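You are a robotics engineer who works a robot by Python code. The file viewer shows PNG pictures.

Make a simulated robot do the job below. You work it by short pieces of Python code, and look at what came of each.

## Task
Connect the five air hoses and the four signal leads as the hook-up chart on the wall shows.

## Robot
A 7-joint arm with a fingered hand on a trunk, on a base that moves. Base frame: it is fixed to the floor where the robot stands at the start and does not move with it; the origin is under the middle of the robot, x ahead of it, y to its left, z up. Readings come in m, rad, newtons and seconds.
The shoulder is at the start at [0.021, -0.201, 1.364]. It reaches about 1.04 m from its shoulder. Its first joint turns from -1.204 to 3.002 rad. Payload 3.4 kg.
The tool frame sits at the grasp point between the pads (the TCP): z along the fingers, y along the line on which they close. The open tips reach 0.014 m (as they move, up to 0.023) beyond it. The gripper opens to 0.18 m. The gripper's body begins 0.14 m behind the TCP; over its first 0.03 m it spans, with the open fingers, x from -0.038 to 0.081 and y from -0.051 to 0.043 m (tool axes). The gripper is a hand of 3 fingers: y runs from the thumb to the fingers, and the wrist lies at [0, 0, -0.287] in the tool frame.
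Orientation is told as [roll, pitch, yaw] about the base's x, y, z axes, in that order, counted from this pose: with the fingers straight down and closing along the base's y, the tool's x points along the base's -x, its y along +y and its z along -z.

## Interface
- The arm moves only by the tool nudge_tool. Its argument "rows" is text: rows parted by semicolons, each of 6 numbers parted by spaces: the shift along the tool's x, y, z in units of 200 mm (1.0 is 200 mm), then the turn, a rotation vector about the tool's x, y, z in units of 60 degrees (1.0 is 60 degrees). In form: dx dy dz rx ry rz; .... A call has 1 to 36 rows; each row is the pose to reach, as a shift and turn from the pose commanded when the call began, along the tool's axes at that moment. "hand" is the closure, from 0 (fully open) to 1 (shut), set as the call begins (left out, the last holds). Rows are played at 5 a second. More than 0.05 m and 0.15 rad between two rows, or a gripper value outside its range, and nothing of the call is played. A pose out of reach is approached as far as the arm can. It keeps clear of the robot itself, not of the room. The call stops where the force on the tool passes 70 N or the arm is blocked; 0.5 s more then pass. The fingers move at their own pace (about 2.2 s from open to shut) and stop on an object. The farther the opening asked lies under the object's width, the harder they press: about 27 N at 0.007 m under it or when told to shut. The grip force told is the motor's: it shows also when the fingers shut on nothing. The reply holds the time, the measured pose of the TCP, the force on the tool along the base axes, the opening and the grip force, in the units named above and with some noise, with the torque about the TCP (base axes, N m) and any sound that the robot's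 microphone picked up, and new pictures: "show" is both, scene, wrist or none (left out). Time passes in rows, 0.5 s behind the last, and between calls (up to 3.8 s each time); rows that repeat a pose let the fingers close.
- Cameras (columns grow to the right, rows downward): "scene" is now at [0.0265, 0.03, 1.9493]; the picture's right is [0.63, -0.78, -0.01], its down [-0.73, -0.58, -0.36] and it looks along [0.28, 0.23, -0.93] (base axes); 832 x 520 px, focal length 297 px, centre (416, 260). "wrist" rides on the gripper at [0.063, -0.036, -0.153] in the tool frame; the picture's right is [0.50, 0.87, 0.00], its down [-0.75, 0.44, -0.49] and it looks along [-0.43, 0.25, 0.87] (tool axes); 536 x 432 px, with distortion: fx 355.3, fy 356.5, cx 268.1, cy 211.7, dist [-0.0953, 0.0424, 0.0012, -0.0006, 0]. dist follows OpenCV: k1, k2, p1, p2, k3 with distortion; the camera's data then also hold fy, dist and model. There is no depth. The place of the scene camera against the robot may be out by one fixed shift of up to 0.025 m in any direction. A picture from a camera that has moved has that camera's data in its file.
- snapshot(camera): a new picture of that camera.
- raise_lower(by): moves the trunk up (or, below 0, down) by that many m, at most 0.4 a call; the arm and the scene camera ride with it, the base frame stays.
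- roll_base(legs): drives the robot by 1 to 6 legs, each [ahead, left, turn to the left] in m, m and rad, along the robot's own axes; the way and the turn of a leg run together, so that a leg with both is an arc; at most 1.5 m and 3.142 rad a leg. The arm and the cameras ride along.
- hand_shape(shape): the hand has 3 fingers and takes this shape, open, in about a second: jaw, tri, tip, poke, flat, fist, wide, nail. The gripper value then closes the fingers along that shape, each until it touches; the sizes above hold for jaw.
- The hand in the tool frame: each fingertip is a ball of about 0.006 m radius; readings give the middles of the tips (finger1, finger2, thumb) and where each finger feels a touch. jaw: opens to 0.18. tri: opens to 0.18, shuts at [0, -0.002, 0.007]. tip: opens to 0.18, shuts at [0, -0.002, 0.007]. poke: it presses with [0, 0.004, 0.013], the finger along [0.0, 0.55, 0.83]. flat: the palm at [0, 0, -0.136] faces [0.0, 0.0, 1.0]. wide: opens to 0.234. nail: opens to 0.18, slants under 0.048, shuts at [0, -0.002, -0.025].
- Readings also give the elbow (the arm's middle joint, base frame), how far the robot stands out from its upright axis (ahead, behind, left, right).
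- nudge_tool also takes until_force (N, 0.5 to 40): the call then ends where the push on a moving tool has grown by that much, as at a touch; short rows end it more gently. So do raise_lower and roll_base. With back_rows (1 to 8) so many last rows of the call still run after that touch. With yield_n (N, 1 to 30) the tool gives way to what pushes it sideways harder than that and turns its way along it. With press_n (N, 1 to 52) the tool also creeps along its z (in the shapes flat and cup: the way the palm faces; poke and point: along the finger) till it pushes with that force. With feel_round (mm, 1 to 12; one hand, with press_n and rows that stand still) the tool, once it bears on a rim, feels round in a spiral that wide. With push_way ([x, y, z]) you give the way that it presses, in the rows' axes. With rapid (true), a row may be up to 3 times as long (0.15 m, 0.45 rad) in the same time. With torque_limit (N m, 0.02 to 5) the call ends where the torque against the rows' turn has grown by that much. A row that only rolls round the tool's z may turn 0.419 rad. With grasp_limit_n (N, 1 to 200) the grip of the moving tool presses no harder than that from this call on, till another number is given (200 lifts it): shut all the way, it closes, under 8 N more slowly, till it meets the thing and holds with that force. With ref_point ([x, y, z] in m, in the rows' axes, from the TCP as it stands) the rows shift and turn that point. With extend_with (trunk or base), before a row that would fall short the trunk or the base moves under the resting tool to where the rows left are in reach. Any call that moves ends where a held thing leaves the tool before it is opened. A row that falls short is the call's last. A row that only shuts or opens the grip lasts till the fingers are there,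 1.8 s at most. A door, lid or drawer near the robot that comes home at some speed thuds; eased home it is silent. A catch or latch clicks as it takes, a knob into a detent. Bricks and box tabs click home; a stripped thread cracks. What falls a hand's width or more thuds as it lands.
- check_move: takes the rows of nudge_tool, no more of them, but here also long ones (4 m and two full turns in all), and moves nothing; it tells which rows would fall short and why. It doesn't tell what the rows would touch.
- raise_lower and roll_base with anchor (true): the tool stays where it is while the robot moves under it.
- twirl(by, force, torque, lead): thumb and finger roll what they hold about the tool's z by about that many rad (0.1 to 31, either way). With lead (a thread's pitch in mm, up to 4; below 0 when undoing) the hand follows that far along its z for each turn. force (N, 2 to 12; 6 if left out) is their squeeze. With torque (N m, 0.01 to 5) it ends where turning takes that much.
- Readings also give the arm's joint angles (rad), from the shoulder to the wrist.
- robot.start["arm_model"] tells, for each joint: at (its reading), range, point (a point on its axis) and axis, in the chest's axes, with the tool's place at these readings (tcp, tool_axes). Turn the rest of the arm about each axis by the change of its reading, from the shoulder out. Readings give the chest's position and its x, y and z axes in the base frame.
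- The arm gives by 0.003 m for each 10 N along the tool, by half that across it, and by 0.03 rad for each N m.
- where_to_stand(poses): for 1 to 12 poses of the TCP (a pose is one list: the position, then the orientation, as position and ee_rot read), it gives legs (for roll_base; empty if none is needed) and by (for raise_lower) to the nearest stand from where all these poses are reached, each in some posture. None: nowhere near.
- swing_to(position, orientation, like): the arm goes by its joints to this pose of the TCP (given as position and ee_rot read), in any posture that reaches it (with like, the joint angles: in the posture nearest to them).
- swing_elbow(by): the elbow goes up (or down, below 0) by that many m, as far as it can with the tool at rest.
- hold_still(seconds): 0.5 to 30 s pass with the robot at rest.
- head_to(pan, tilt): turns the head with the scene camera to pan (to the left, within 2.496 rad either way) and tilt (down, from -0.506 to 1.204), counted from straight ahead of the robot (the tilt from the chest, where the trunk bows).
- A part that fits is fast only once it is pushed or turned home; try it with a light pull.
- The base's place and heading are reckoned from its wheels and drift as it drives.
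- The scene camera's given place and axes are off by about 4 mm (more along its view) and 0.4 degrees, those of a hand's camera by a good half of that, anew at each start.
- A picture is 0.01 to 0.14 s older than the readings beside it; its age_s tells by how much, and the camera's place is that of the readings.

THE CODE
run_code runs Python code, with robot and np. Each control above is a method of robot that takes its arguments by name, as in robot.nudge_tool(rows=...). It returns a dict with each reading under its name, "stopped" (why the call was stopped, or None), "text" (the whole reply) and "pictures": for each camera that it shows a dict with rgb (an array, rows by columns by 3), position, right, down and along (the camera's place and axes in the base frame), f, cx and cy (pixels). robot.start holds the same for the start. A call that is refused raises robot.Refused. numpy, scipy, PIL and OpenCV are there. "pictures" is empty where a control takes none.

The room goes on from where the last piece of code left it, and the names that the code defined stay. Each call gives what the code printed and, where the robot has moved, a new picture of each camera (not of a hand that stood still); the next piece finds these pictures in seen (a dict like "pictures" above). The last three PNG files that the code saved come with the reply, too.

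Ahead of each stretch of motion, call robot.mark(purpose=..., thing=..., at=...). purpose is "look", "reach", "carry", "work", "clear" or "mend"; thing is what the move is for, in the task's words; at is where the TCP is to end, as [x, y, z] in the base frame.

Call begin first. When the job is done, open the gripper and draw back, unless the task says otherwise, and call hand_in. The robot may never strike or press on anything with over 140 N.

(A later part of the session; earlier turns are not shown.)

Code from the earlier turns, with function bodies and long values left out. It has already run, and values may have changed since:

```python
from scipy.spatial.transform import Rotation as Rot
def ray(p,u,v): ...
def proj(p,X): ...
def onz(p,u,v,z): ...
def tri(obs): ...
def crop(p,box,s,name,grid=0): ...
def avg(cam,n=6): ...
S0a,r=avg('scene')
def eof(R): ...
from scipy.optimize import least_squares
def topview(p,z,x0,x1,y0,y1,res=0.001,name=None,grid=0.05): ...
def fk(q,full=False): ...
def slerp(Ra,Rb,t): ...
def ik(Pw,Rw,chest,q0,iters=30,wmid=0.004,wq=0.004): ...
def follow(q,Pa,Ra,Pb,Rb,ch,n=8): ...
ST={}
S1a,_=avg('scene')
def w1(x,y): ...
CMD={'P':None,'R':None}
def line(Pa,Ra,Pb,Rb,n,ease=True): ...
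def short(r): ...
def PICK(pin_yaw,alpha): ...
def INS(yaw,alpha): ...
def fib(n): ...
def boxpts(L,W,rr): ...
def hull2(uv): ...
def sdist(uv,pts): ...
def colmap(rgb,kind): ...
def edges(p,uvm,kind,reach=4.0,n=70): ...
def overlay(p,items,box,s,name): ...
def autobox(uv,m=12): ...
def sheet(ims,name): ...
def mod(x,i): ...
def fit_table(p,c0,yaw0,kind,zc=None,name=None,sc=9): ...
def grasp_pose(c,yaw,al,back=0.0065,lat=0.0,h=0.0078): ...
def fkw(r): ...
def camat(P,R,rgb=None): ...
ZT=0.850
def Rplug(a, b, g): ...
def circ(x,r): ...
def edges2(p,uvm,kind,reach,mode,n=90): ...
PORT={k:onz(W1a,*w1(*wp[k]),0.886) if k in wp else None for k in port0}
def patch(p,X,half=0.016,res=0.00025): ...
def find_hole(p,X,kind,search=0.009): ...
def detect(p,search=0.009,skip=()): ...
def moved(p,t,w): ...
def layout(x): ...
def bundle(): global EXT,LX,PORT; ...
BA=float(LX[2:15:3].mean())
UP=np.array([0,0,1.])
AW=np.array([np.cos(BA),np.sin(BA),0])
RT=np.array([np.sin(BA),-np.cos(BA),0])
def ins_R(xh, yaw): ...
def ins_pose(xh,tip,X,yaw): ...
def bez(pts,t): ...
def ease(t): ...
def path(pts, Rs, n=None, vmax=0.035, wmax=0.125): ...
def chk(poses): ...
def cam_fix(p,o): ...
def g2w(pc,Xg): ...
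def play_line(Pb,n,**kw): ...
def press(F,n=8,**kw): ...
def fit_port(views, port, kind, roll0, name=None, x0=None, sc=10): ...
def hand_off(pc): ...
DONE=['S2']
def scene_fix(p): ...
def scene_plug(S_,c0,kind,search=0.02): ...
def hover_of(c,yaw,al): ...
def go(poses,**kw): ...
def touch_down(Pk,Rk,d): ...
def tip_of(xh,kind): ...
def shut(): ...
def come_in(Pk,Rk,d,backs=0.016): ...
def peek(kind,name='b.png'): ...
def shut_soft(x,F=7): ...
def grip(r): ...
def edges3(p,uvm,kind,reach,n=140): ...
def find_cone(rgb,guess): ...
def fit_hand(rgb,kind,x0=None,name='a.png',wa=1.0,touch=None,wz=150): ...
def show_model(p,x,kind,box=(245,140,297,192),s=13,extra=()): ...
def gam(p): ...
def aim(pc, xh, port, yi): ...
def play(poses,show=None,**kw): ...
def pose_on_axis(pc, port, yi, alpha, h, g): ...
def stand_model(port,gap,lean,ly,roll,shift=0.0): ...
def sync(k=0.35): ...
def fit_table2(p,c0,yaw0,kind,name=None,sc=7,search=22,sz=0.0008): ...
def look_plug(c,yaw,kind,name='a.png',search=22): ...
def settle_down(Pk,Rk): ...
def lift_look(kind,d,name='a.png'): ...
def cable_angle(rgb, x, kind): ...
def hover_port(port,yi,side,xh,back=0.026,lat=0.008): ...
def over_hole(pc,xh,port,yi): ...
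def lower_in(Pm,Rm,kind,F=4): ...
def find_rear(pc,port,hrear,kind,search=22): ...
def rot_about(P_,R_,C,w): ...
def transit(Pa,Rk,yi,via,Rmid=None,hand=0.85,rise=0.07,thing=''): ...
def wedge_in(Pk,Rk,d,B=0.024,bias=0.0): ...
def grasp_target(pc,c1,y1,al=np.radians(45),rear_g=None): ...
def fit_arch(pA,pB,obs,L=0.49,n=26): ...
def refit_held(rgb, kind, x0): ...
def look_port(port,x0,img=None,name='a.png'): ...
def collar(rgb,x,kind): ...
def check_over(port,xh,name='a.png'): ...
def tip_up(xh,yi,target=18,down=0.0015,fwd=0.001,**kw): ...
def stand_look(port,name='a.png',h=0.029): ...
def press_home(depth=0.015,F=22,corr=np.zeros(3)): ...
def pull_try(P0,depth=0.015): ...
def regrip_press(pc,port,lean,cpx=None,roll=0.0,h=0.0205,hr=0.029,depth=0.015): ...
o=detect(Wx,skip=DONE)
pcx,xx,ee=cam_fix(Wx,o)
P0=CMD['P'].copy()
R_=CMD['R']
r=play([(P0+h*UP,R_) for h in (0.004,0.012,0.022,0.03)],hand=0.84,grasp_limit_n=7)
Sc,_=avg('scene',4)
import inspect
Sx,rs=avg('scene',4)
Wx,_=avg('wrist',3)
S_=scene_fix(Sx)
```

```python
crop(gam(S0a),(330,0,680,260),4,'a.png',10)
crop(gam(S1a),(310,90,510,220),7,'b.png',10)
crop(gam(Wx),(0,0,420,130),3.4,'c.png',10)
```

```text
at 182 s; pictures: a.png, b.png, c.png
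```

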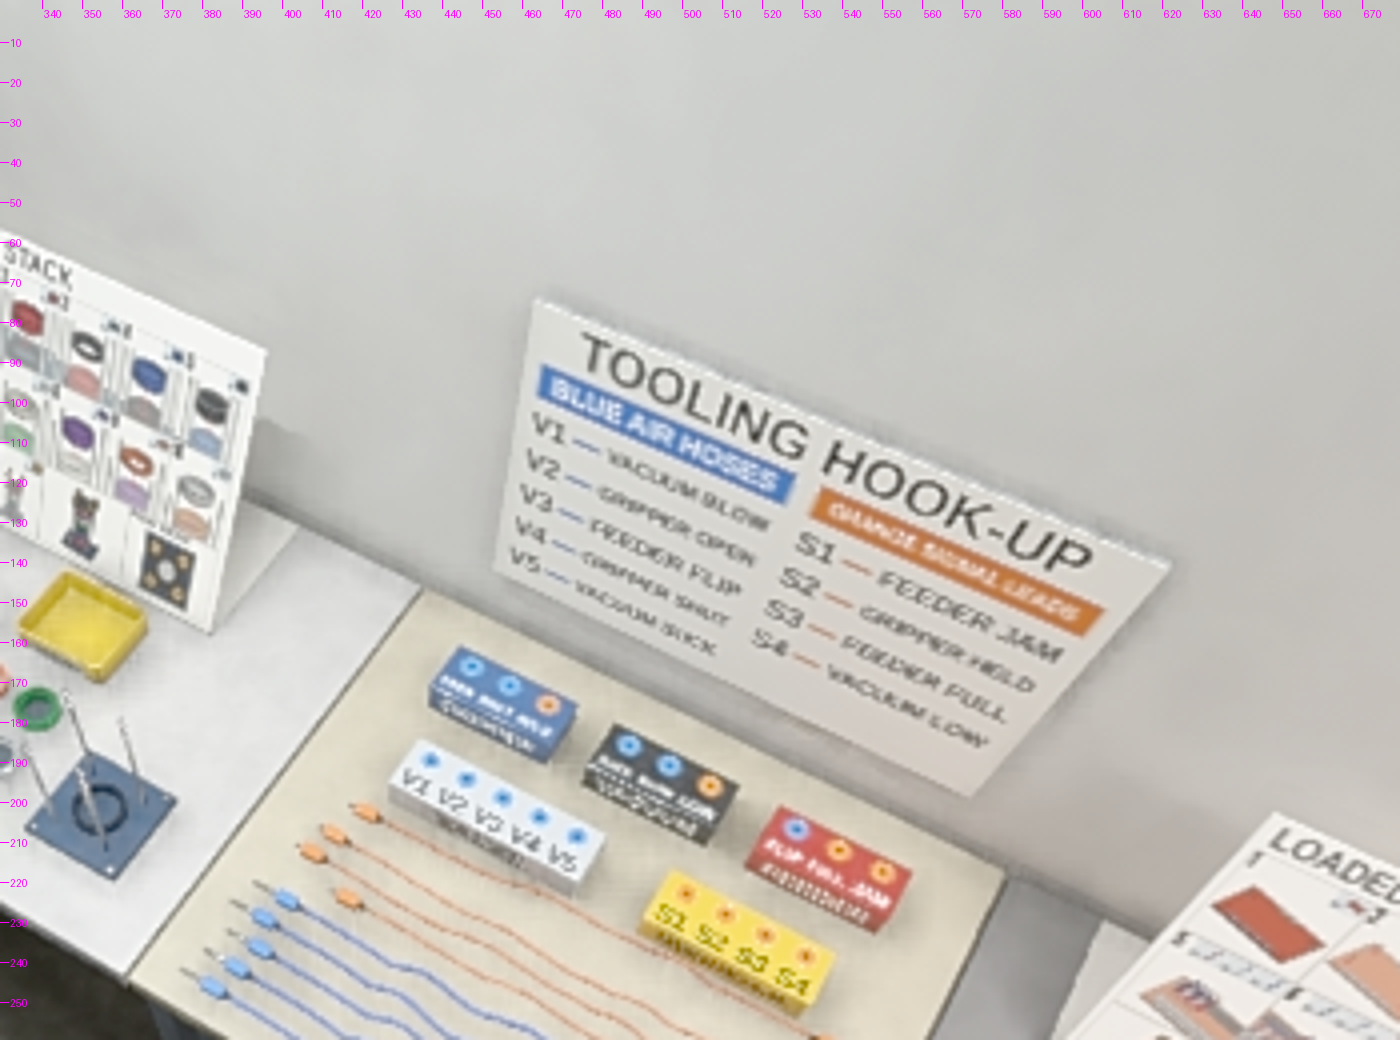

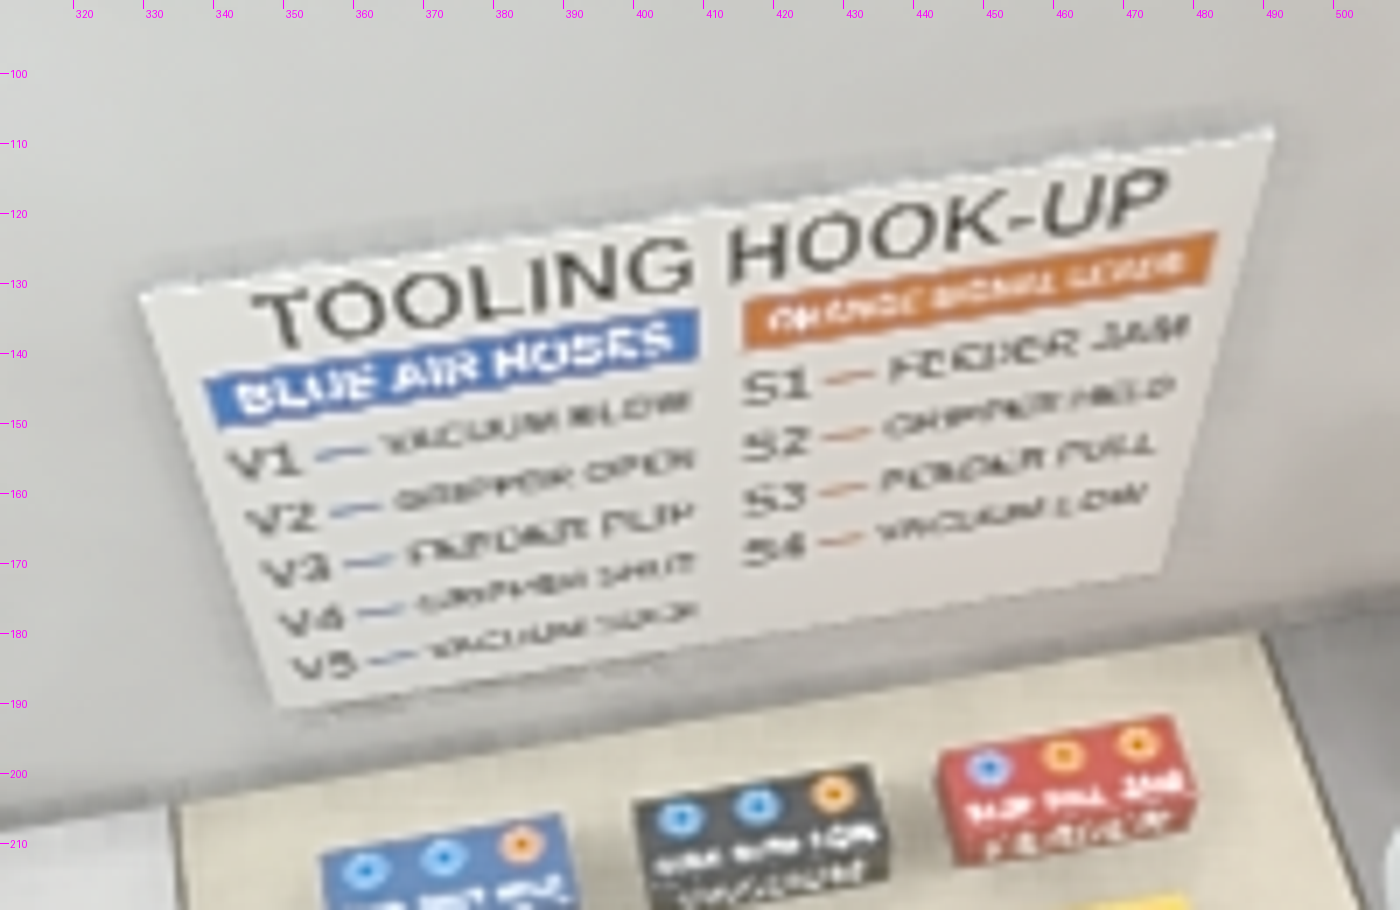

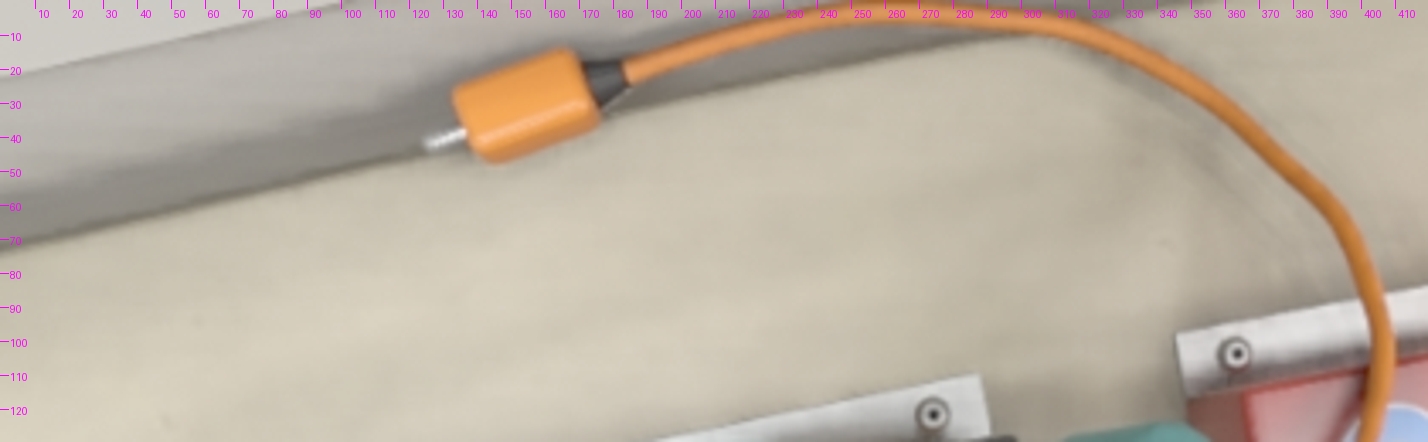

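```python
o=detect(Wx,skip=DONE);pcx,xx,ee=cam_fix(Wx,o);print(list(o),xx,ee)
S1_=scene_fix(S1a);print(S1_['n'])
O0=PORT['LOW']
def bf(X): return np.array([(X-O0)@AW,(X-O0)@(-RT),X[2]])
def plane(p,a,b):
    o_,d1=ray(p,*a);_,d2=ray(p,*b);n=np.cross(d1,d2);n/=np.linalg.norm(n);return n,n@o_
n1,k1=plane(S1_,(349.0,190.5),(475.0,171.0))
for uv in [(0,22),(50,11),(95,0.5)]:
    o_,d=ray(pcx,*uv);t=(k1-n1@o_)/(n1@d);X=o_+t*d;print('chart edge',X.round(4),bf(X).round(4))
for uv in [(0,73),(120,45),(200,29),(290,12)]:
    X=onz(pcx,*uv,ZT);print('table edge',X.round(4),bf(X).round(4))
for uv in [(335,204.3),(489,179.5)]:
    X=onz(S1_,*uv,ZT);print('table edge scene',X.round(4),bf(X).round(4))
X,e=tri([(S_,411.5,189.5),(pcx,154,30)]);print('plug',X,bf(X),e)
X,e=tri([(S_,415.3,188.5),(pcx,177,23.5)]);print('collar',X,bf(X),e)
X,e=tri([(S_,407.6,190.6),(pcx,124,42)]);print('tip',X,bf(X),e)
wp=[(184,20),(210,11),(240,4),(270,2),(300,5),(320,10),(345,22),(365,39),(385,57),(397,78),(405,105),(402,130),(398,143),(383,187),(377,205),(374,240),(375,280),(385,305),(400,325),(425,355),(445,373)]
sp=[(416,188.3),(439.5,188),(444,190),(447,192.5),(448.5,196),(447.5,199),(444.5,202.5),(443,207),(444,210),(448,212),(454,213.5),(460,213.5),(468,212.3),(473.5,212.7),(475.2,215)]
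n=26;A=PORT['S4']+0.034*UP;B=X+np.array([0.006,-0.044,0.0])
X0=np.array([A,[0.735,-0.015,0.95],[0.735,0.03,0.97],[0.745,0.08,0.96],[0.78,0.105,0.935],[0.85,0.085,0.90],[0.91,0.08,0.87],[0.945,0.12,0.86],B])
s=np.r_[0,np.cumsum(np.linalg.norm(np.diff(X0,axis=0),axis=1))];print(s[-1]);X0=np.stack([np.interp(np.linspace(0,s[-1],n),s,X0[:,i]) for i in range(3)],1)
def f(x):
    X=np.r_[[A-0.02*UP,A],x.reshape(-1,3)];seg=np.linalg.norm(np.diff(X[1:],axis=0),axis=1);out=[(seg-seg.mean())/0.0005,(np.diff(X,2,axis=0)/0.006).ravel(),(X[-1]-B)/0.003]
    for p,pts,sg in ((pcx,wp,1.5),(S_,sp,0.6)):
        uv=proj(p,X);a,b=uv[:-1],uv[1:]
        for q in pts:
            s=np.clip(((q-a)*(b-a)).sum(1)/((b-a)**2).sum(1),0,1);out.append([np.linalg.norm(a+s[:,None]*(b-a)-q,axis=1).min()/sg])
    return np.concatenate(out)
CO=np.r_[[A],least_squares(f,X0[1:].ravel(),x_scale=0.01,max_nfev=60).x.reshape(-1,3)]
print(np.c_[CO,np.array([bf(x) for x in CO])[:,:2]].round(3),np.linalg.norm(np.diff(CO,axis=0),axis=1).sum())
overlay(gam(Sx),[('line',proj(S_,CO),(0,255,0))],(390,160,500,240),10,'a.png')
```

```text
['S1', 'LOW'] [-0.0002  0.0005  0.0004  0.0005  0.0007  0.0005] 0.03566861368346963
13
chart edge [0.9299 0.291  0.9303] [0.1004 0.1123 0.9303]
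chart edge [0.9329 0.2662 0.93  ] [0.1005 0.0873 0.93  ]
chart edge [0.936  0.2439 0.9293] [0.1009 0.0648 0.9293]
table edge [0.9249 0.347  0.85  ] [0.1021 0.1684 0.85  ]
table edge [0.9354 0.2589 0.85  ] [0.1021 0.0797 0.85  ]
table edge [0.9411 0.2013 0.85  ] [0.101  0.0219 0.85  ]
table edge [0.9481 0.1365 0.85  ] [ 0.1003 -0.0433  0.85  ]
table edge scene [0.8969 0.584  0.85  ] [0.1023 0.4071 0.85  ]
table edge scene [ 0.9805 -0.1301  0.85  ] [ 0.1008 -0.3118  0.85  ]
plug [0.9435 0.2353 0.8543] [0.1073 0.0554 0.8543] [0.002848516095597598, 0.0028485160955976766]
collar [0.9446 0.218  0.8591] [0.1063 0.0381 0.8591] [0.002543721885605664, 0.0025437218856055864]
tip [0.9356 0.2546 0.8592] [0.1018 0.0754 0.8592] [0.0016859096852131557, 0.001685909685213205]
0.46805529984745886
[[ 0.734 -0.014  0.926 -0.13  -0.168]
 [ 0.734 -0.007  0.944 -0.13  -0.16 ]
 [ 0.733  0.004  0.96  -0.129 -0.149]
 [ 0.731  0.021  0.971 -0.13  -0.133]
 [ 0.727  0.04   0.976 -0.131 -0.113]
 [ 0.725  0.059  0.975 -0.13  -0.093]
 [ 0.729  0.078  0.969 -0.124 -0.076]
 [ 0.74   0.091  0.959 -0.112 -0.064]
 [ 0.754  0.101  0.948 -0.097 -0.056]
 [ 0.769  0.11   0.94  -0.081 -0.048]
 [ 0.788  0.114  0.934 -0.062 -0.047]
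 [ 0.806  0.109  0.929 -0.044 -0.054]
 [ 0.824  0.103  0.921 -0.027 -0.062]
 [ 0.84   0.092  0.916 -0.013 -0.074]
 [ 0.858  0.085  0.914  0.005 -0.084]
 [ 0.877  0.082  0.911  0.023 -0.089]
 [ 0.894  0.081  0.899  0.04  -0.092]
 [ 0.908  0.084  0.886  0.054 -0.091]
 [ 0.921  0.09   0.872  0.068 -0.086]
 [ 0.935  0.101  0.863  0.083 -0.077]
 [ 0.946  0.117  0.858  0.096 -0.062]
 [ 0.952  0.136  0.856  0.104 -0.045]
 [ 0.954  0.155  0.856  0.108 -0.025]
 [ 0.953  0.175  0.857  0.11  -0.005]
 [ 0.949  0.195  0.859  0.108  0.014]
 [ 0.944  0.214  0.86   0.105  0.034]] 0.4964763531278901
at 182 s; pictures: a.png
```

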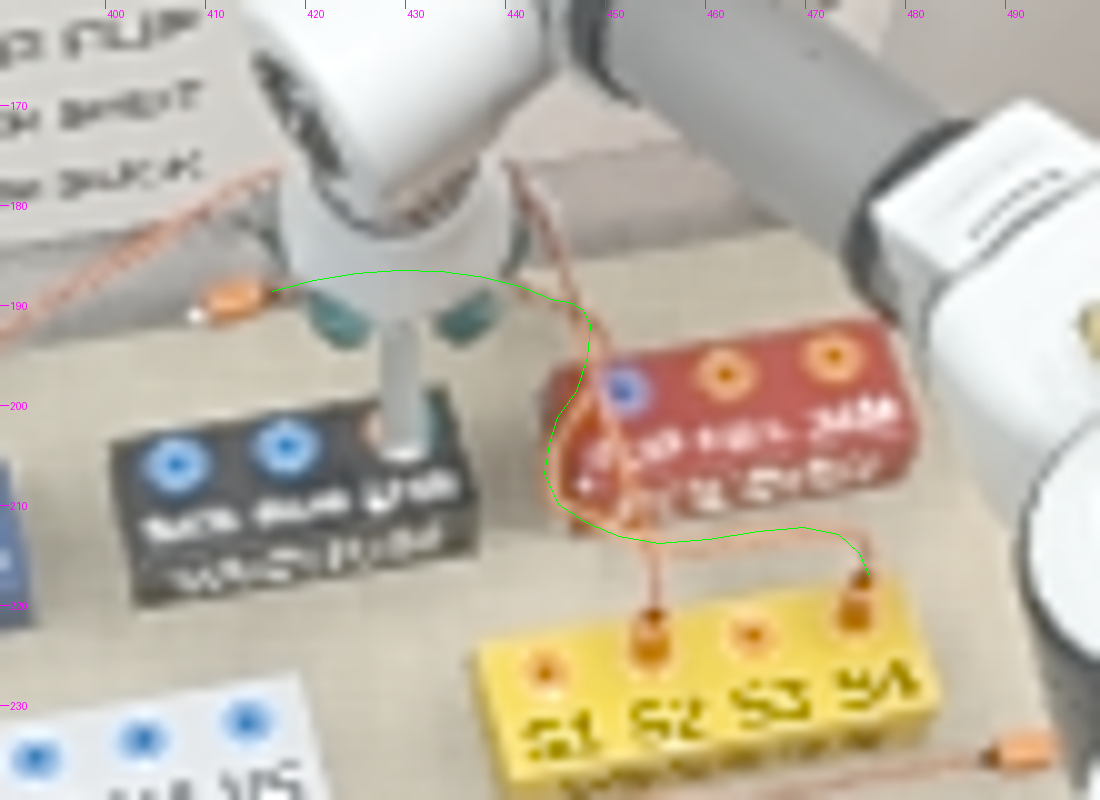

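```python
def Rtool(xyaw,tilt=0.0,tyaw=0.0):
    # tool x toward xyaw, z down, then leaned so that z points along tyaw
    x=np.array([np.cos(xyaw),np.sin(xyaw),0]);z=-UP;R_=np.stack([x,np.cross(z,x),z],1)
    dd=np.array([np.cos(tyaw),np.sin(tyaw),0]);return Rot.from_rotvec(np.cross(dd,UP)*tilt).as_matrix()@R_
print(CMD['P'],ST['P'],CMD['R'][:,0],CMD['R'][:,2])
for nm in ['OPEN','SUCK','LOW','JAM','V1','S1']:
    for t in (0,8,14):
        R_=Rtool(BA-0.52,np.radians(t),BA+0.2)
        w=robot.where_to_stand(poses=[list(PORT[nm]+0.03*UP)+list(eof(R_))])
        print(nm,t,w['text'][:160] if isinstance(w,dict) else w)
```

```text
[0.8402 0.1685 0.9523] [0.8398 0.1674 0.9526] [ 0.7819 -0.5488  0.2959] [ 0.2978 -0.0883 -0.9505]
OPEN 0 legs: [[0.15, 0.075, 0.0], [0.0, 0.0, 0.262]]
by: 0.0
OPEN 8 legs: [[0.15, 0.15, 0.0]]
by: 0.0
OPEN 14 legs: [[0.15, 0.15, 0.0]]
by: 0.0
SUCK 0 legs: [[0.15, 0.075, 0.0], [0.0, 0.0, 0.262]]
by: 0.0
SUCK 8 legs: [[0.15, 0.15, 0.0]]
by: 0.0
SUCK 14 legs: [[0.075, 0.0, 0.0]]
by: -0.2
LOW 0 legs: [[0.15, 0.075, 0.0], [0.0, 0.0, 0.262]]
by: 0.0
LOW 8 legs: [[0.15, -0.15, 0.0]]
by: 0.0
LOW 14 legs: [[0.075, 0.0, 0.0]]
by: -0.2
JAM 0 legs: [[0.15, -0.15, 0.0]]
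by: -0.1
JAM 8 legs: [[0.15, -0.15, 0.0]]
by: 0.0
JAM 14 legs: [[0.15, -0.15, 0.0]]
by: 0.0
V1 0 legs: [[0.075, 0.075, 0.0]]
by: 0.0
V1 8 legs: [[0.075, 0.0, 0.0]]
by: 0.0
V1 14 legs: []
by: -0.1
S1 0 legs: [[0.075, 0.0, 0.0]]
by: 0.0
S1 8 legs: []
by: -0.1
S1 14 legs: []
by: 0.0
at 182 s; pictures: scene, wrist
```

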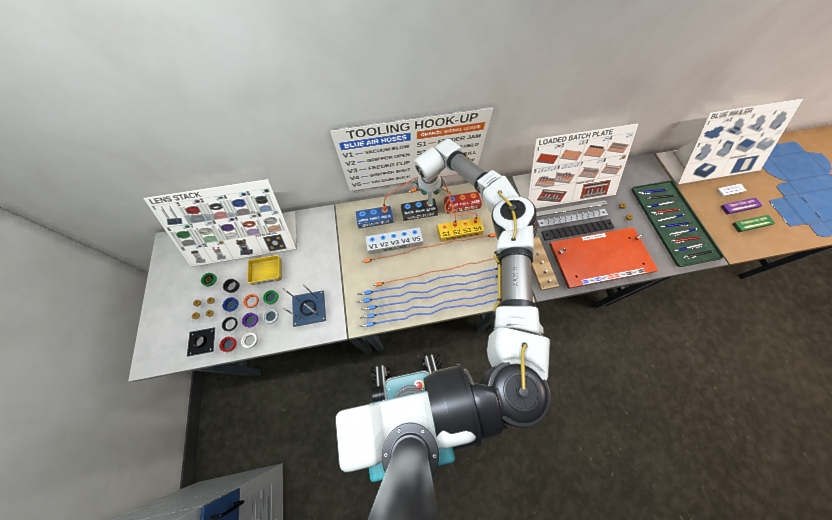

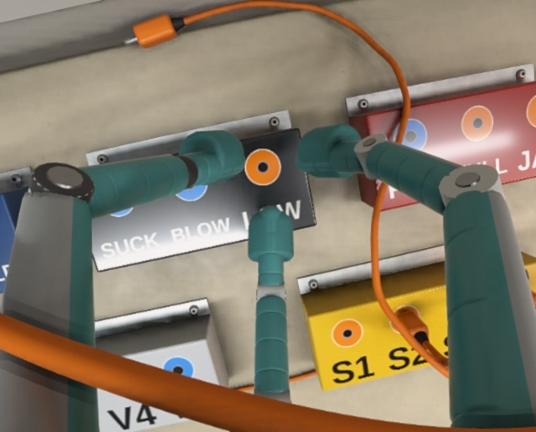

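```python
def path2(pts,Ra,Rb,s0=0.0,s1=1.0,n=None,vmax=0.04,wmax=0.14):
    rot=lambda s:slerp(Ra,Rb,float(np.clip((s-s0)/(s1-s0),0,1)))
    for m in ([n] if n else range(2,37)):
        ps=[(bez(pts,ease(t)),rot(ease(t))) for t in np.linspace(0,1,m+1)]
        dv=max(np.linalg.norm(b[0]-a[0]) for a,b in zip(ps[:-1],ps[1:]));dw=max(Rot.from_matrix(b[1]@a[1].T).magnitude() for a,b in zip(ps[:-1],ps[1:]))
        if dv<=vmax and dw<=wmax: break
    return ps[1:]
Rc=Rtool(BA-np.pi/2,np.radians(14),BA-0.1)
Ph=np.array([0.712,0.024,1.012])
poses=path2([CMD['P'],np.array([0.68,0.19,0.955]),np.array([0.62,0.13,1.03]),np.array([0.66,0.03,1.035]),Ph],CMD['R'],Rc,0.2,0.97)
print(len(poses),[p[0].round(3).tolist() for p in poses]);print(chk(poses))
robot.mark(purpose='mend',thing='cord of the fallen VACUUM LOW signal lead',at=[0.728,0.024,0.935])
r=go(poses,hand=0.80);sync();print(short(r))
Sx,_=avg('scene',4);Wx,_=avg('wrist',3);S_=scene_fix(Sx)
crop(gam(Sx),(370,150,510,260),9,'a.png',10);crop(gam(Wx),(0,0,536,432),2.5,'b.png',20)
```

```text
12 [[0.814, 0.171, 0.954], [0.779, 0.172, 0.958], [0.74, 0.169, 0.966], [0.706, 0.158, 0.979], [0.68, 0.14, 0.993], [0.665, 0.116, 1.007], [0.661, 0.09, 1.017], [0.666, 0.065, 1.022], [0.678, 0.045, 1.022], [0.691, 0.032, 1.02], [0.703, 0.026, 1.016], [0.712, 0.024, 1.012]]
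every row is in reach
time: 184.8
position: [0.7129, 0.024, 1.0121]
ee_rot: [-0.237, 0.025, 1.684]
force: [-0.1, -0.4, -0.1]
torque: [0.02, -0.02, 0.01]
width: 0.0367
gripper_force: 0.0
fingertips: [[0.0213, 0.013, 0.0067], [-0.0212, 0.012, 0.0076], [0.0002, -0.0239, 0.0073]]
joint angles: [1.738, 0.993, -1.972, 1.401, -1.564, 1.119, 0.428]
joints allow a turn about the tool's z of: [2.618, -3.316]
at 185 s; pictures: scene, wrist, a.png, b.png
```

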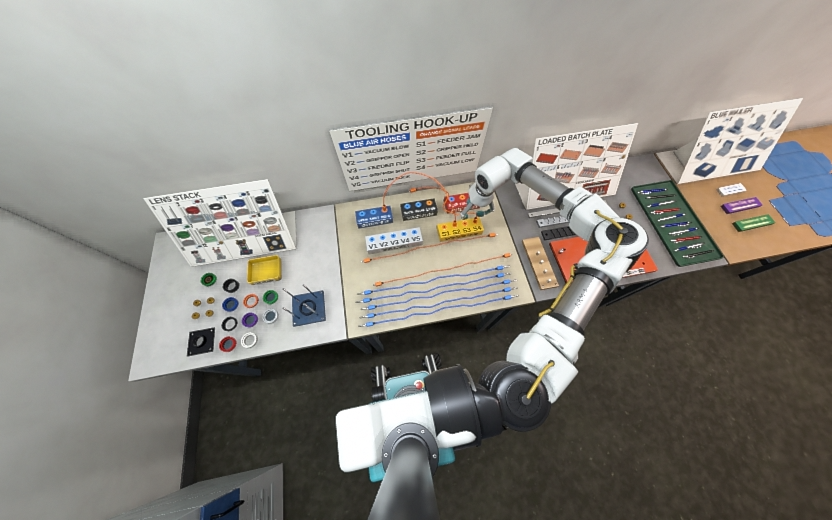

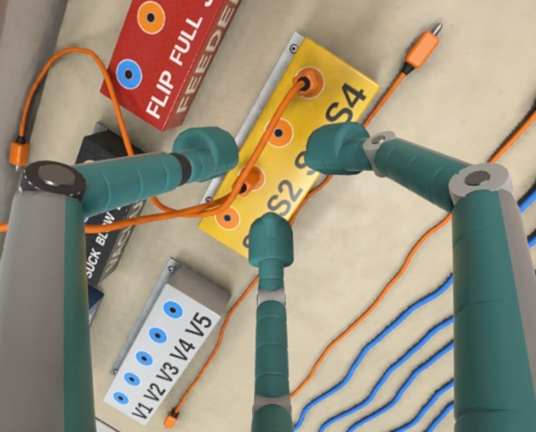

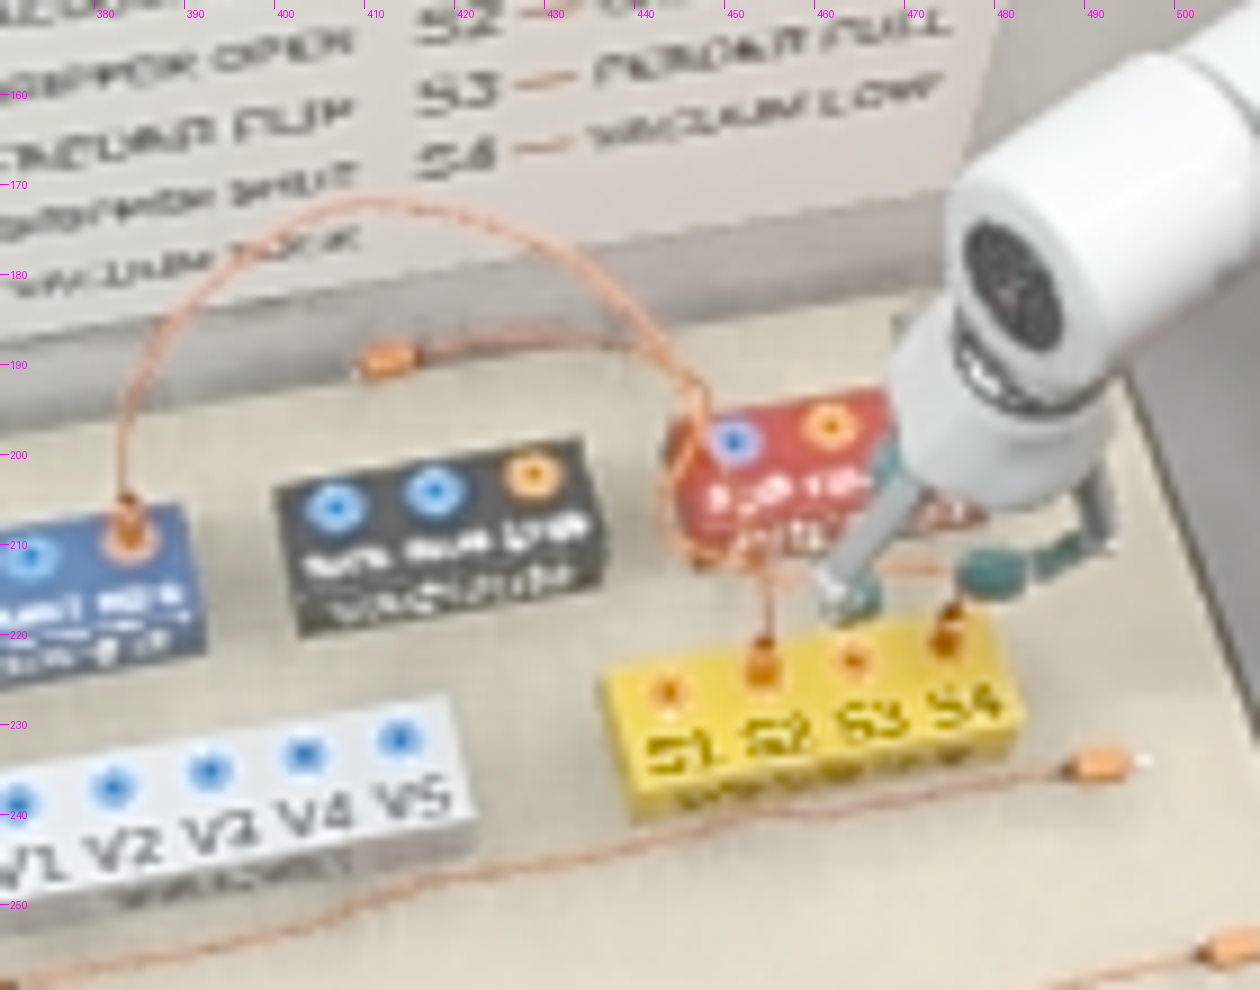

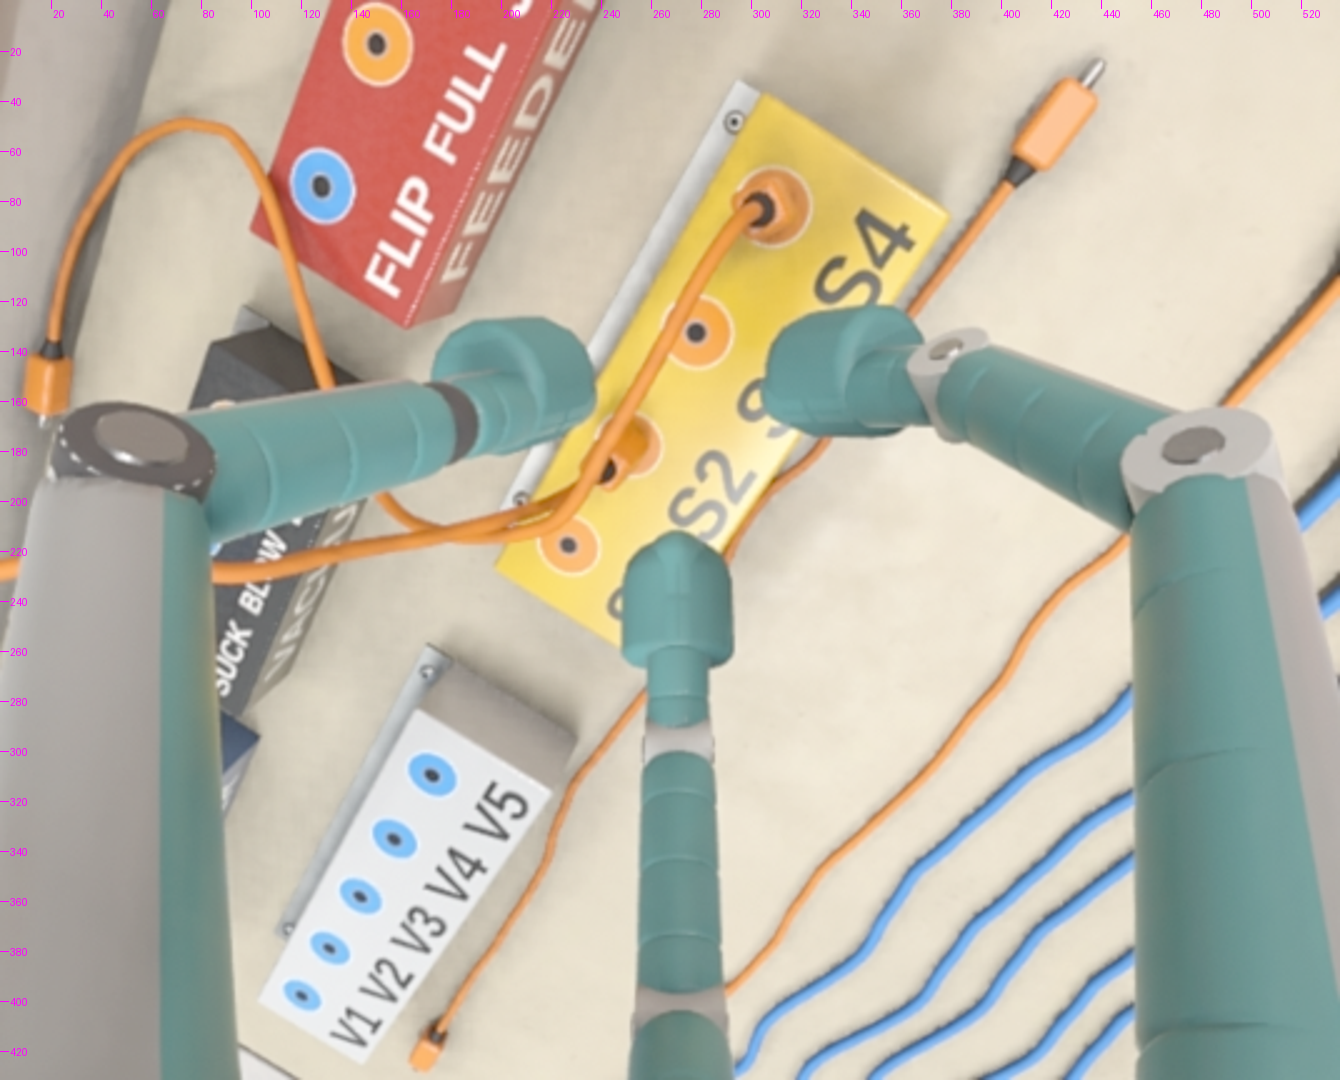

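```python
o=detect(Wx,skip=DONE+['S3']);pcx,xx,ee=cam_fix(Wx,o);print(list(o),xx,ee)
def fit_cord(X0,obs,A,B=None,L=0.495,upB=False):
    n=len(X0)
    def f(x):
        X=np.r_[[A-0.02*UP,A],x.reshape(-1,3)];seg=np.linalg.norm(np.diff(X[1:],axis=0),axis=1);out=[(seg-seg.mean())/0.0005,[(seg.sum()-L)/0.01],(np.diff(X,2,axis=0)/0.006).ravel()]
        if B is not None: out.append((X[-1]-B)/0.003)
        for p,pts,sg in obs:
            uv=proj(p,X);a,b=uv[:-1],uv[1:]
            for q in pts:
                s=np.clip(((q-a)*(b-a)).sum(1)/((b-a)**2).sum(1),0,1);out.append([np.linalg.norm(a+s[:,None]*(b-a)-q,axis=1).min()/sg])
        return np.concatenate(out)
    return np.r_[[A],least_squares(f,X0[1:].ravel(),x_scale=0.01,max_nfev=60).x.reshape(-1,3)]
wp=[(300,83),(290,94),(280,108),(268,133),(255,158),(243,180),(232,198),(218,211),(195,214),(172,211),(152,198),(130,153),(120,125),(112,90),(103,65),(90,52),(72,49),(52,58),(35,82),(24,110),(20,136)]
sp=[(475,215),(473,212.5),(468,212),(455,214),(449,212),(445,209.5),(444,204),(446,199),(447.5,195),(444,190),(438,187.3),(428,186.7),(417,188.3)]
CO=fit_cord(CO,[(pcx,wp,1.5),(S_,sp,0.6)],PORT['S4']+0.034*UP,np.array([0.945,0.213,0.858]))
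print(CO[:12].round(3));print(((CO[:8]-ST['P'])@ST['R']*1000).round(0))
overlay(gam(Wx),[('line',proj(pcx,CO),(0,255,0)),('pts',proj(pcx,CO),(0,255,255))],(0,20,340,260),4,'a.png')
```

```text
['V1', 'V2', 'V3', 'V4', 'V5', 'S1', 'FLIP', 'FULL'] [ 0.0005 -0.0006  0.0012  0.0012  0.0004  0.0007] 0.1476671031110186
[[ 0.734 -0.014  0.926]
 [ 0.736 -0.007  0.944]
 [ 0.734  0.004  0.96 ]
 [ 0.73   0.019  0.972]
 [ 0.726  0.037  0.977]
 [ 0.723  0.057  0.976]
 [ 0.726  0.076  0.97 ]
 [ 0.737  0.091  0.963]
 [ 0.75   0.104  0.956]
 [ 0.766  0.112  0.948]
 [ 0.783  0.114  0.939]
 [ 0.8    0.111  0.929]]
[[ 38.   4.  89.]
 [ 32.  -3.  71.]
 [ 21.  -6.  55.]
 [  6.  -6.  43.]
 [-13.  -6.  37.]
 [-32.  -6.  38.]
 [-51.  -9.  44.]
 [-65. -19.  54.]]
at 185 s; pictures: a.png
```

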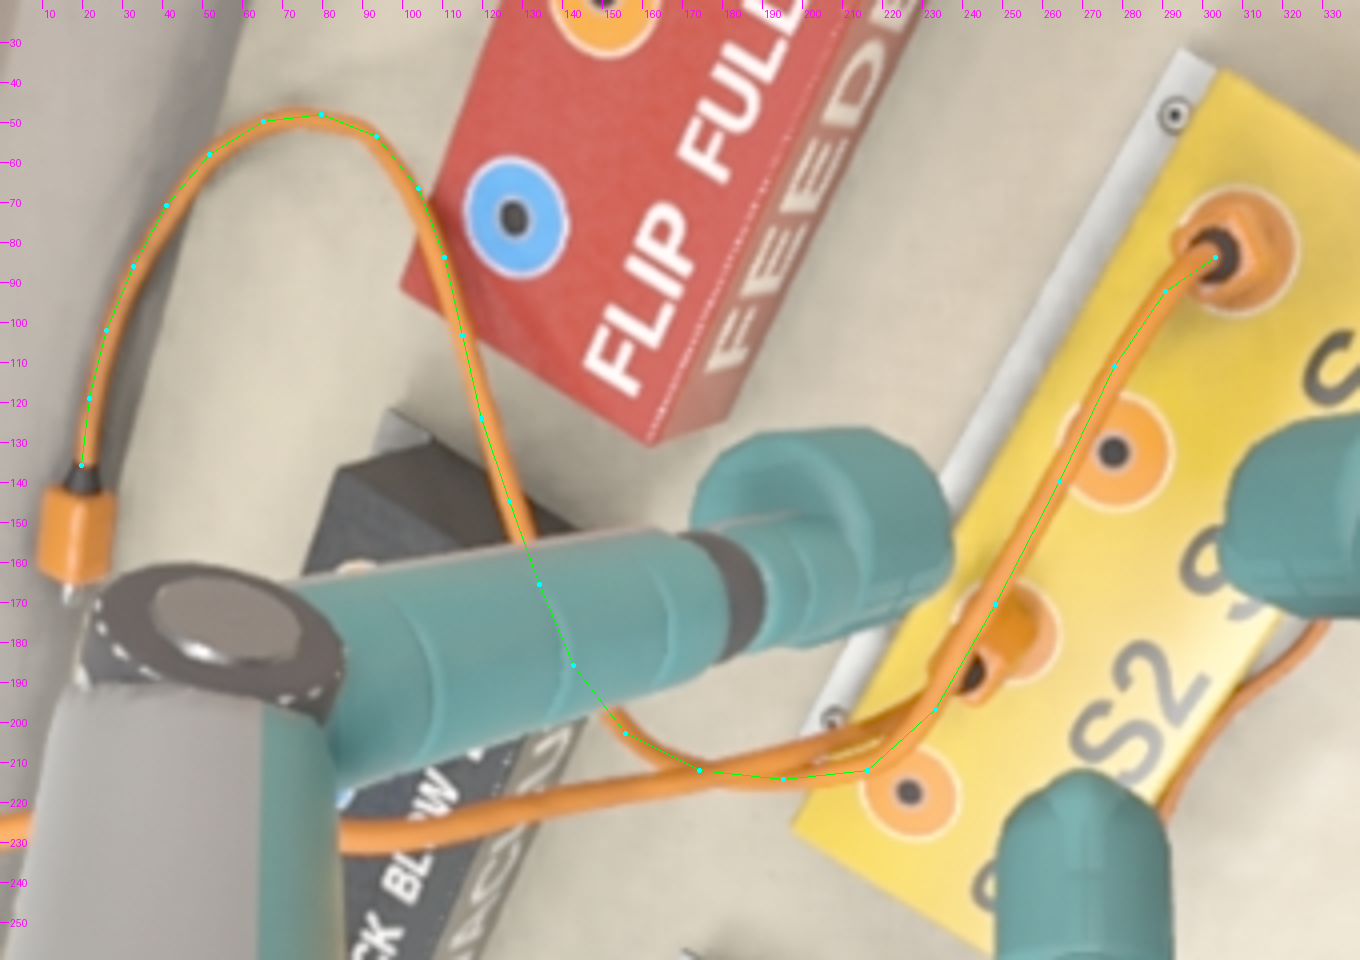

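```python
R_=CMD['R'];Pc=CMD['P']+R_@np.array([-0.006,-0.001,0.072]);print(Pc)
poses=line(CMD['P'],R_,Pc,R_,4)
r=go(poses);grip(r)
r=play([(Pc,R_)]*3,hand=1.0,grasp_limit_n=7);grip(r)
Wx,_=avg('wrist',2);crop(gam(Wx),(100,40,440,320),4,'b.png',20)
```

```text
[0.7298 0.0303 0.9422]
grip [0.4, 1.1, 0.2] 0.0367 0.0 tips [[11.9, 21.9, 6.7], [-24.4, -0.2, 7.6], [12.1, -20.6, 7.3]] touch [] None None
grip [0.3, 0.2, -0.2] 0.0004 6.8 tips [[3.2, 4.0, 7.4], [-4.5, 0.0, 8.2], [1.8, -4.3, 7.0]] touch [] None None
at 188 s; pictures: scene, wrist, b.png
```

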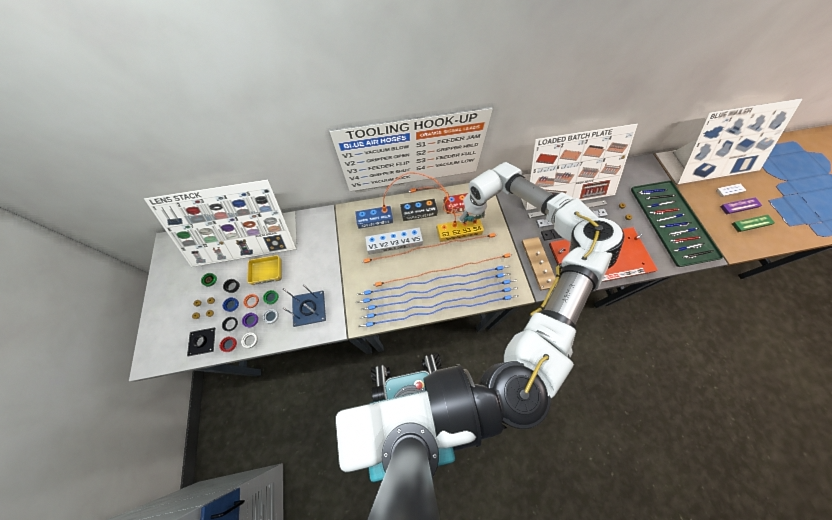

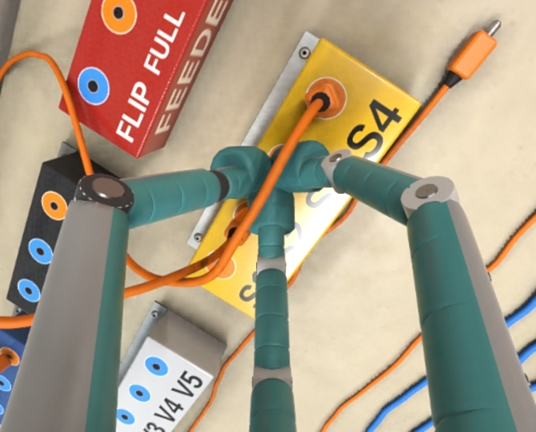

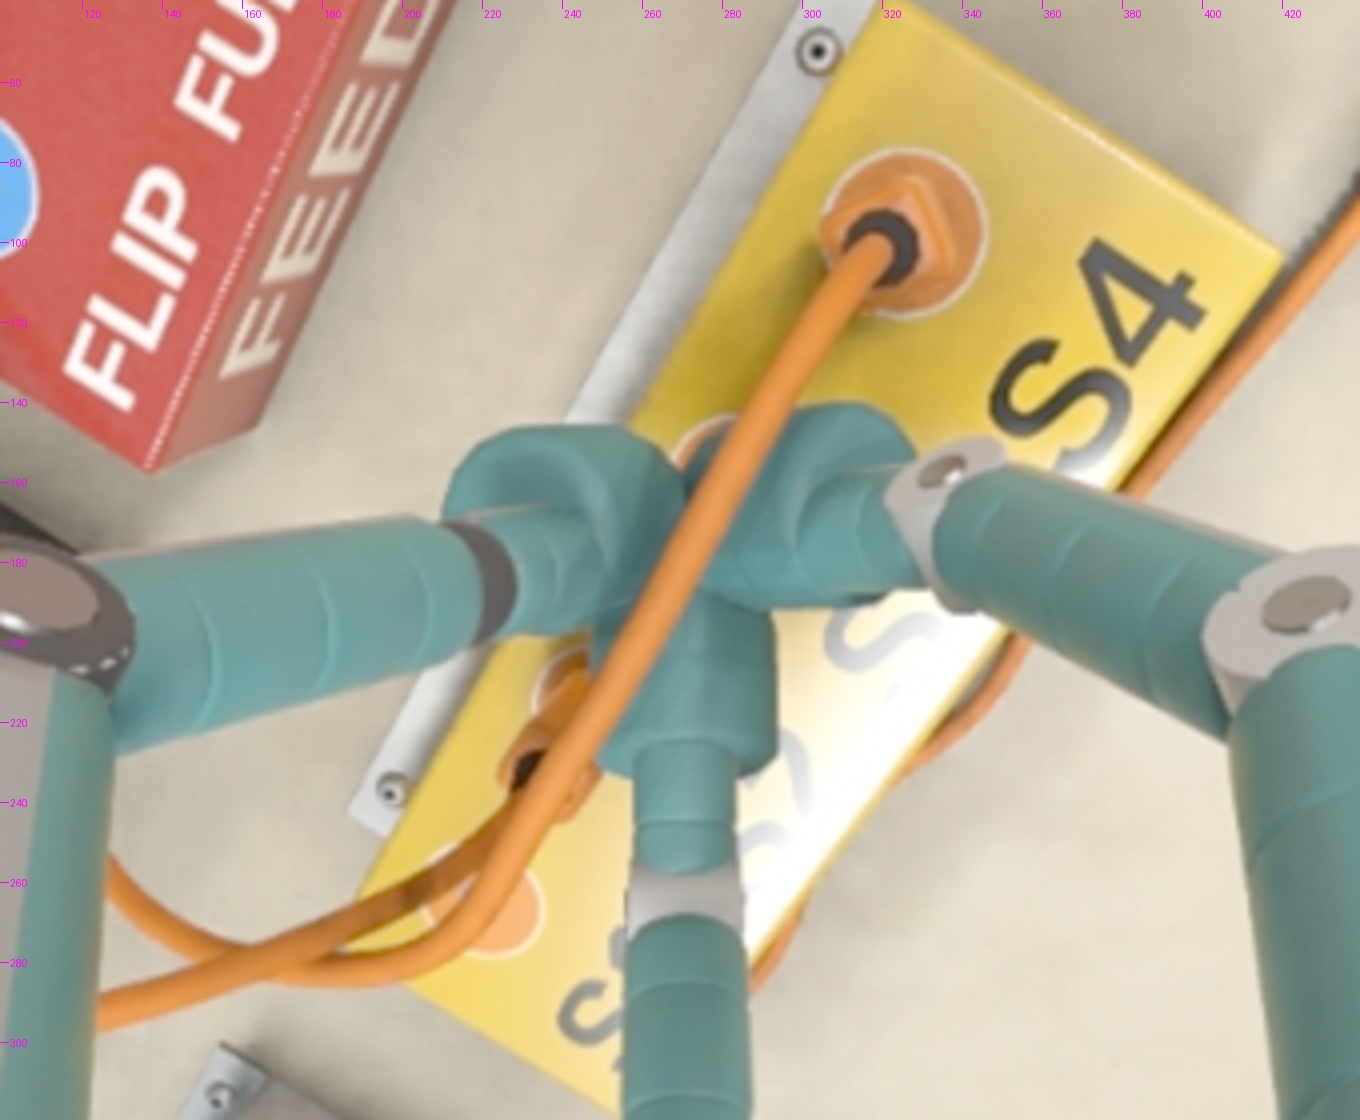

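```python
R_=CMD['R'];Rb=Rtool(BA-np.pi/2,np.radians(12),BA+0.7)
Pe=np.array([0.61,0.22,1.0])
robot.mark(purpose='mend',thing='draw the fallen VACUUM LOW plug out by its cord',at=list(Pe))
poses=path2([CMD['P'],np.array([0.66,0.03,0.955]),np.array([0.625,0.10,0.995]),Pe],R_,Rb,vmax=0.03)
r=go(poses,until_force=4);grip(r);print(ST['P'],len(poses))
Sx,_=avg('scene',3);Wx,_=avg('wrist',2)
crop(gam(Sx),(350,150,510,280),8,'a.png',10)
```

```text
grip [0.5, -1.0, -0.1] 0.0004 6.7 tips [[3.2, 4.0, 7.4], [-3.6, 0.4, 8.3], [3.0, -5.2, 6.2]] touch [] stopped in row 11: the force on the tool changed by as much as was asked; the commanded pose now lies on the row's line, as far along as the tool got None
[0.6178 0.1813 0.9956] 12
at 198 s; pictures: scene, wrist, a.png
```

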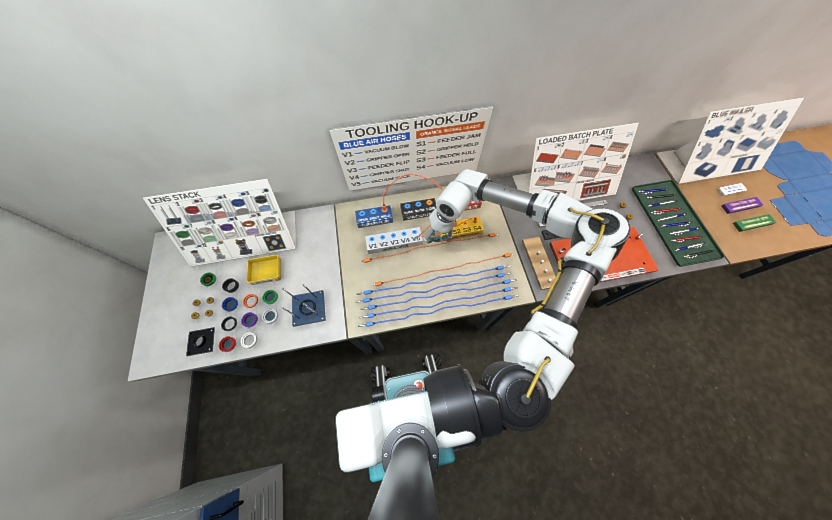

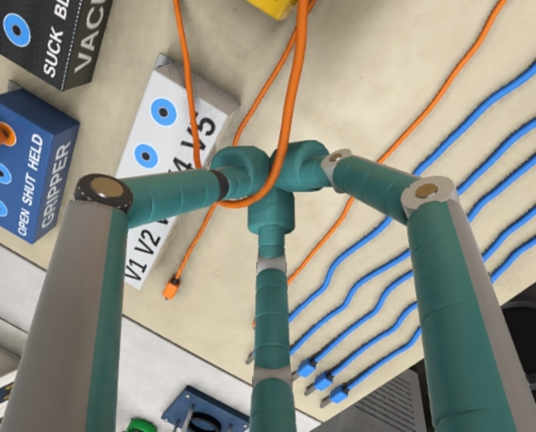

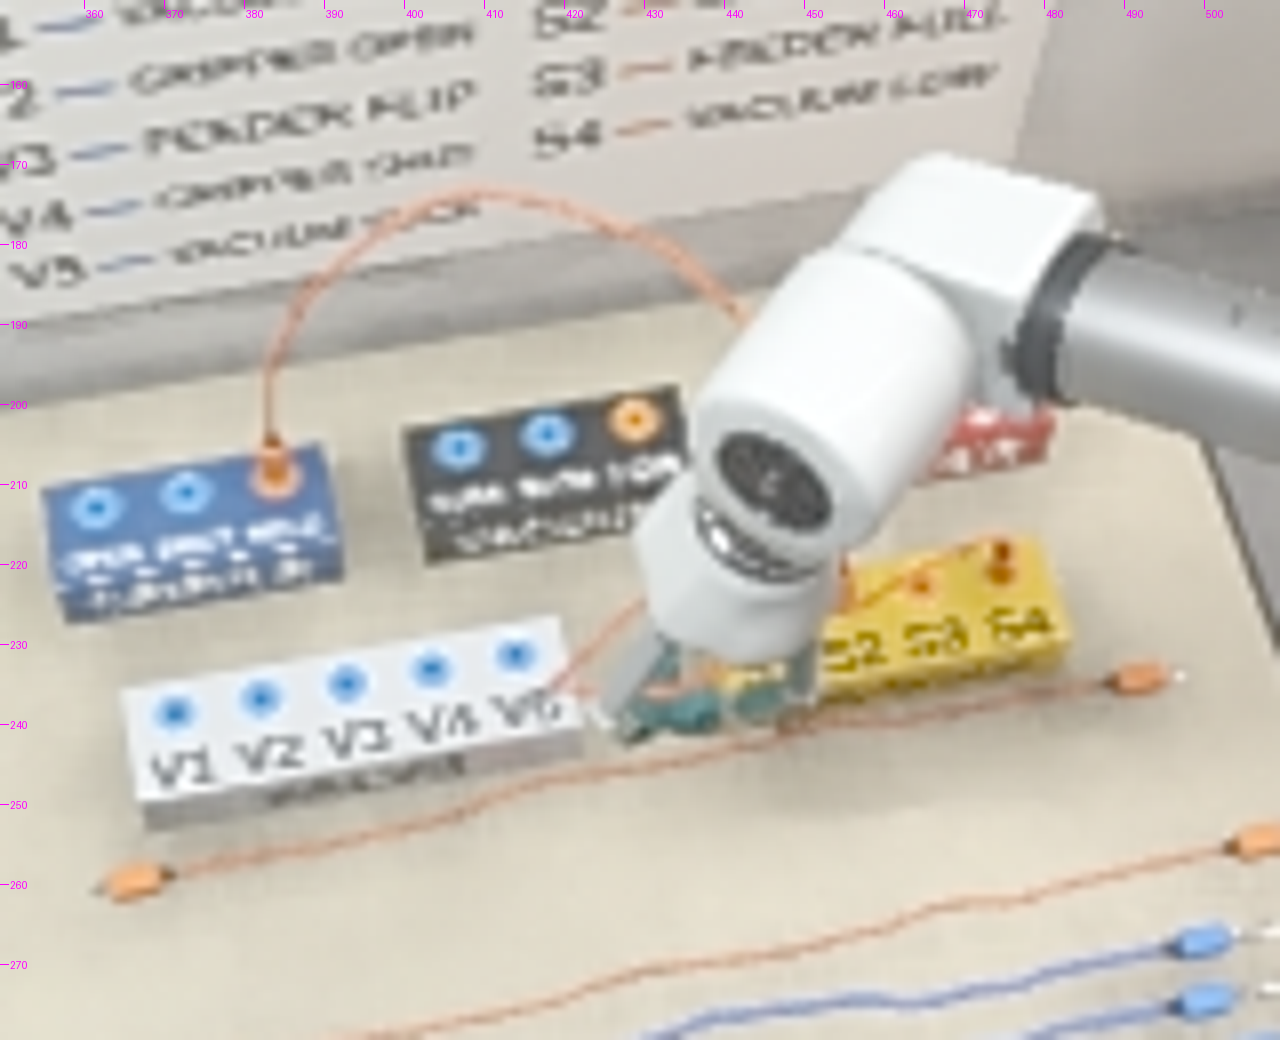

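```python
sync();R_=CMD['R'];Rb=Rtool(BA-np.pi/2,np.radians(36),BA+1.35)
Pe=np.array([0.59,0.33,1.01])
robot.mark(purpose='mend',thing='draw the fallen VACUUM LOW plug out by its cord',at=list(Pe))
poses=path2([CMD['P'],np.array([0.605,0.25,1.01]),Pe],R_,Rb,0,0.7,vmax=0.025)
r=go(poses,until_force=6);grip(r);print(ST['P'],len(poses))
Sx,_=avg('scene',3);Wx,_=avg('wrist',2)
crop(gam(Sx),(340,160,500,290),8,'a.png',10)
```

```text
grip [0.8, -1.5, -1.1] 0.0004 6.7 tips [[3.2, 4.0, 7.4], [-3.6, 0.4, 8.3], [3.0, -5.2, 6.2]] touch [] stopped in row 4: the force on the tool changed by as much as was asked; the commanded pose now lies on the row's line, as far along as the tool got None
[0.6096 0.2243 1.0058] 9
at 201 s; pictures: scene, wrist, a.png
```

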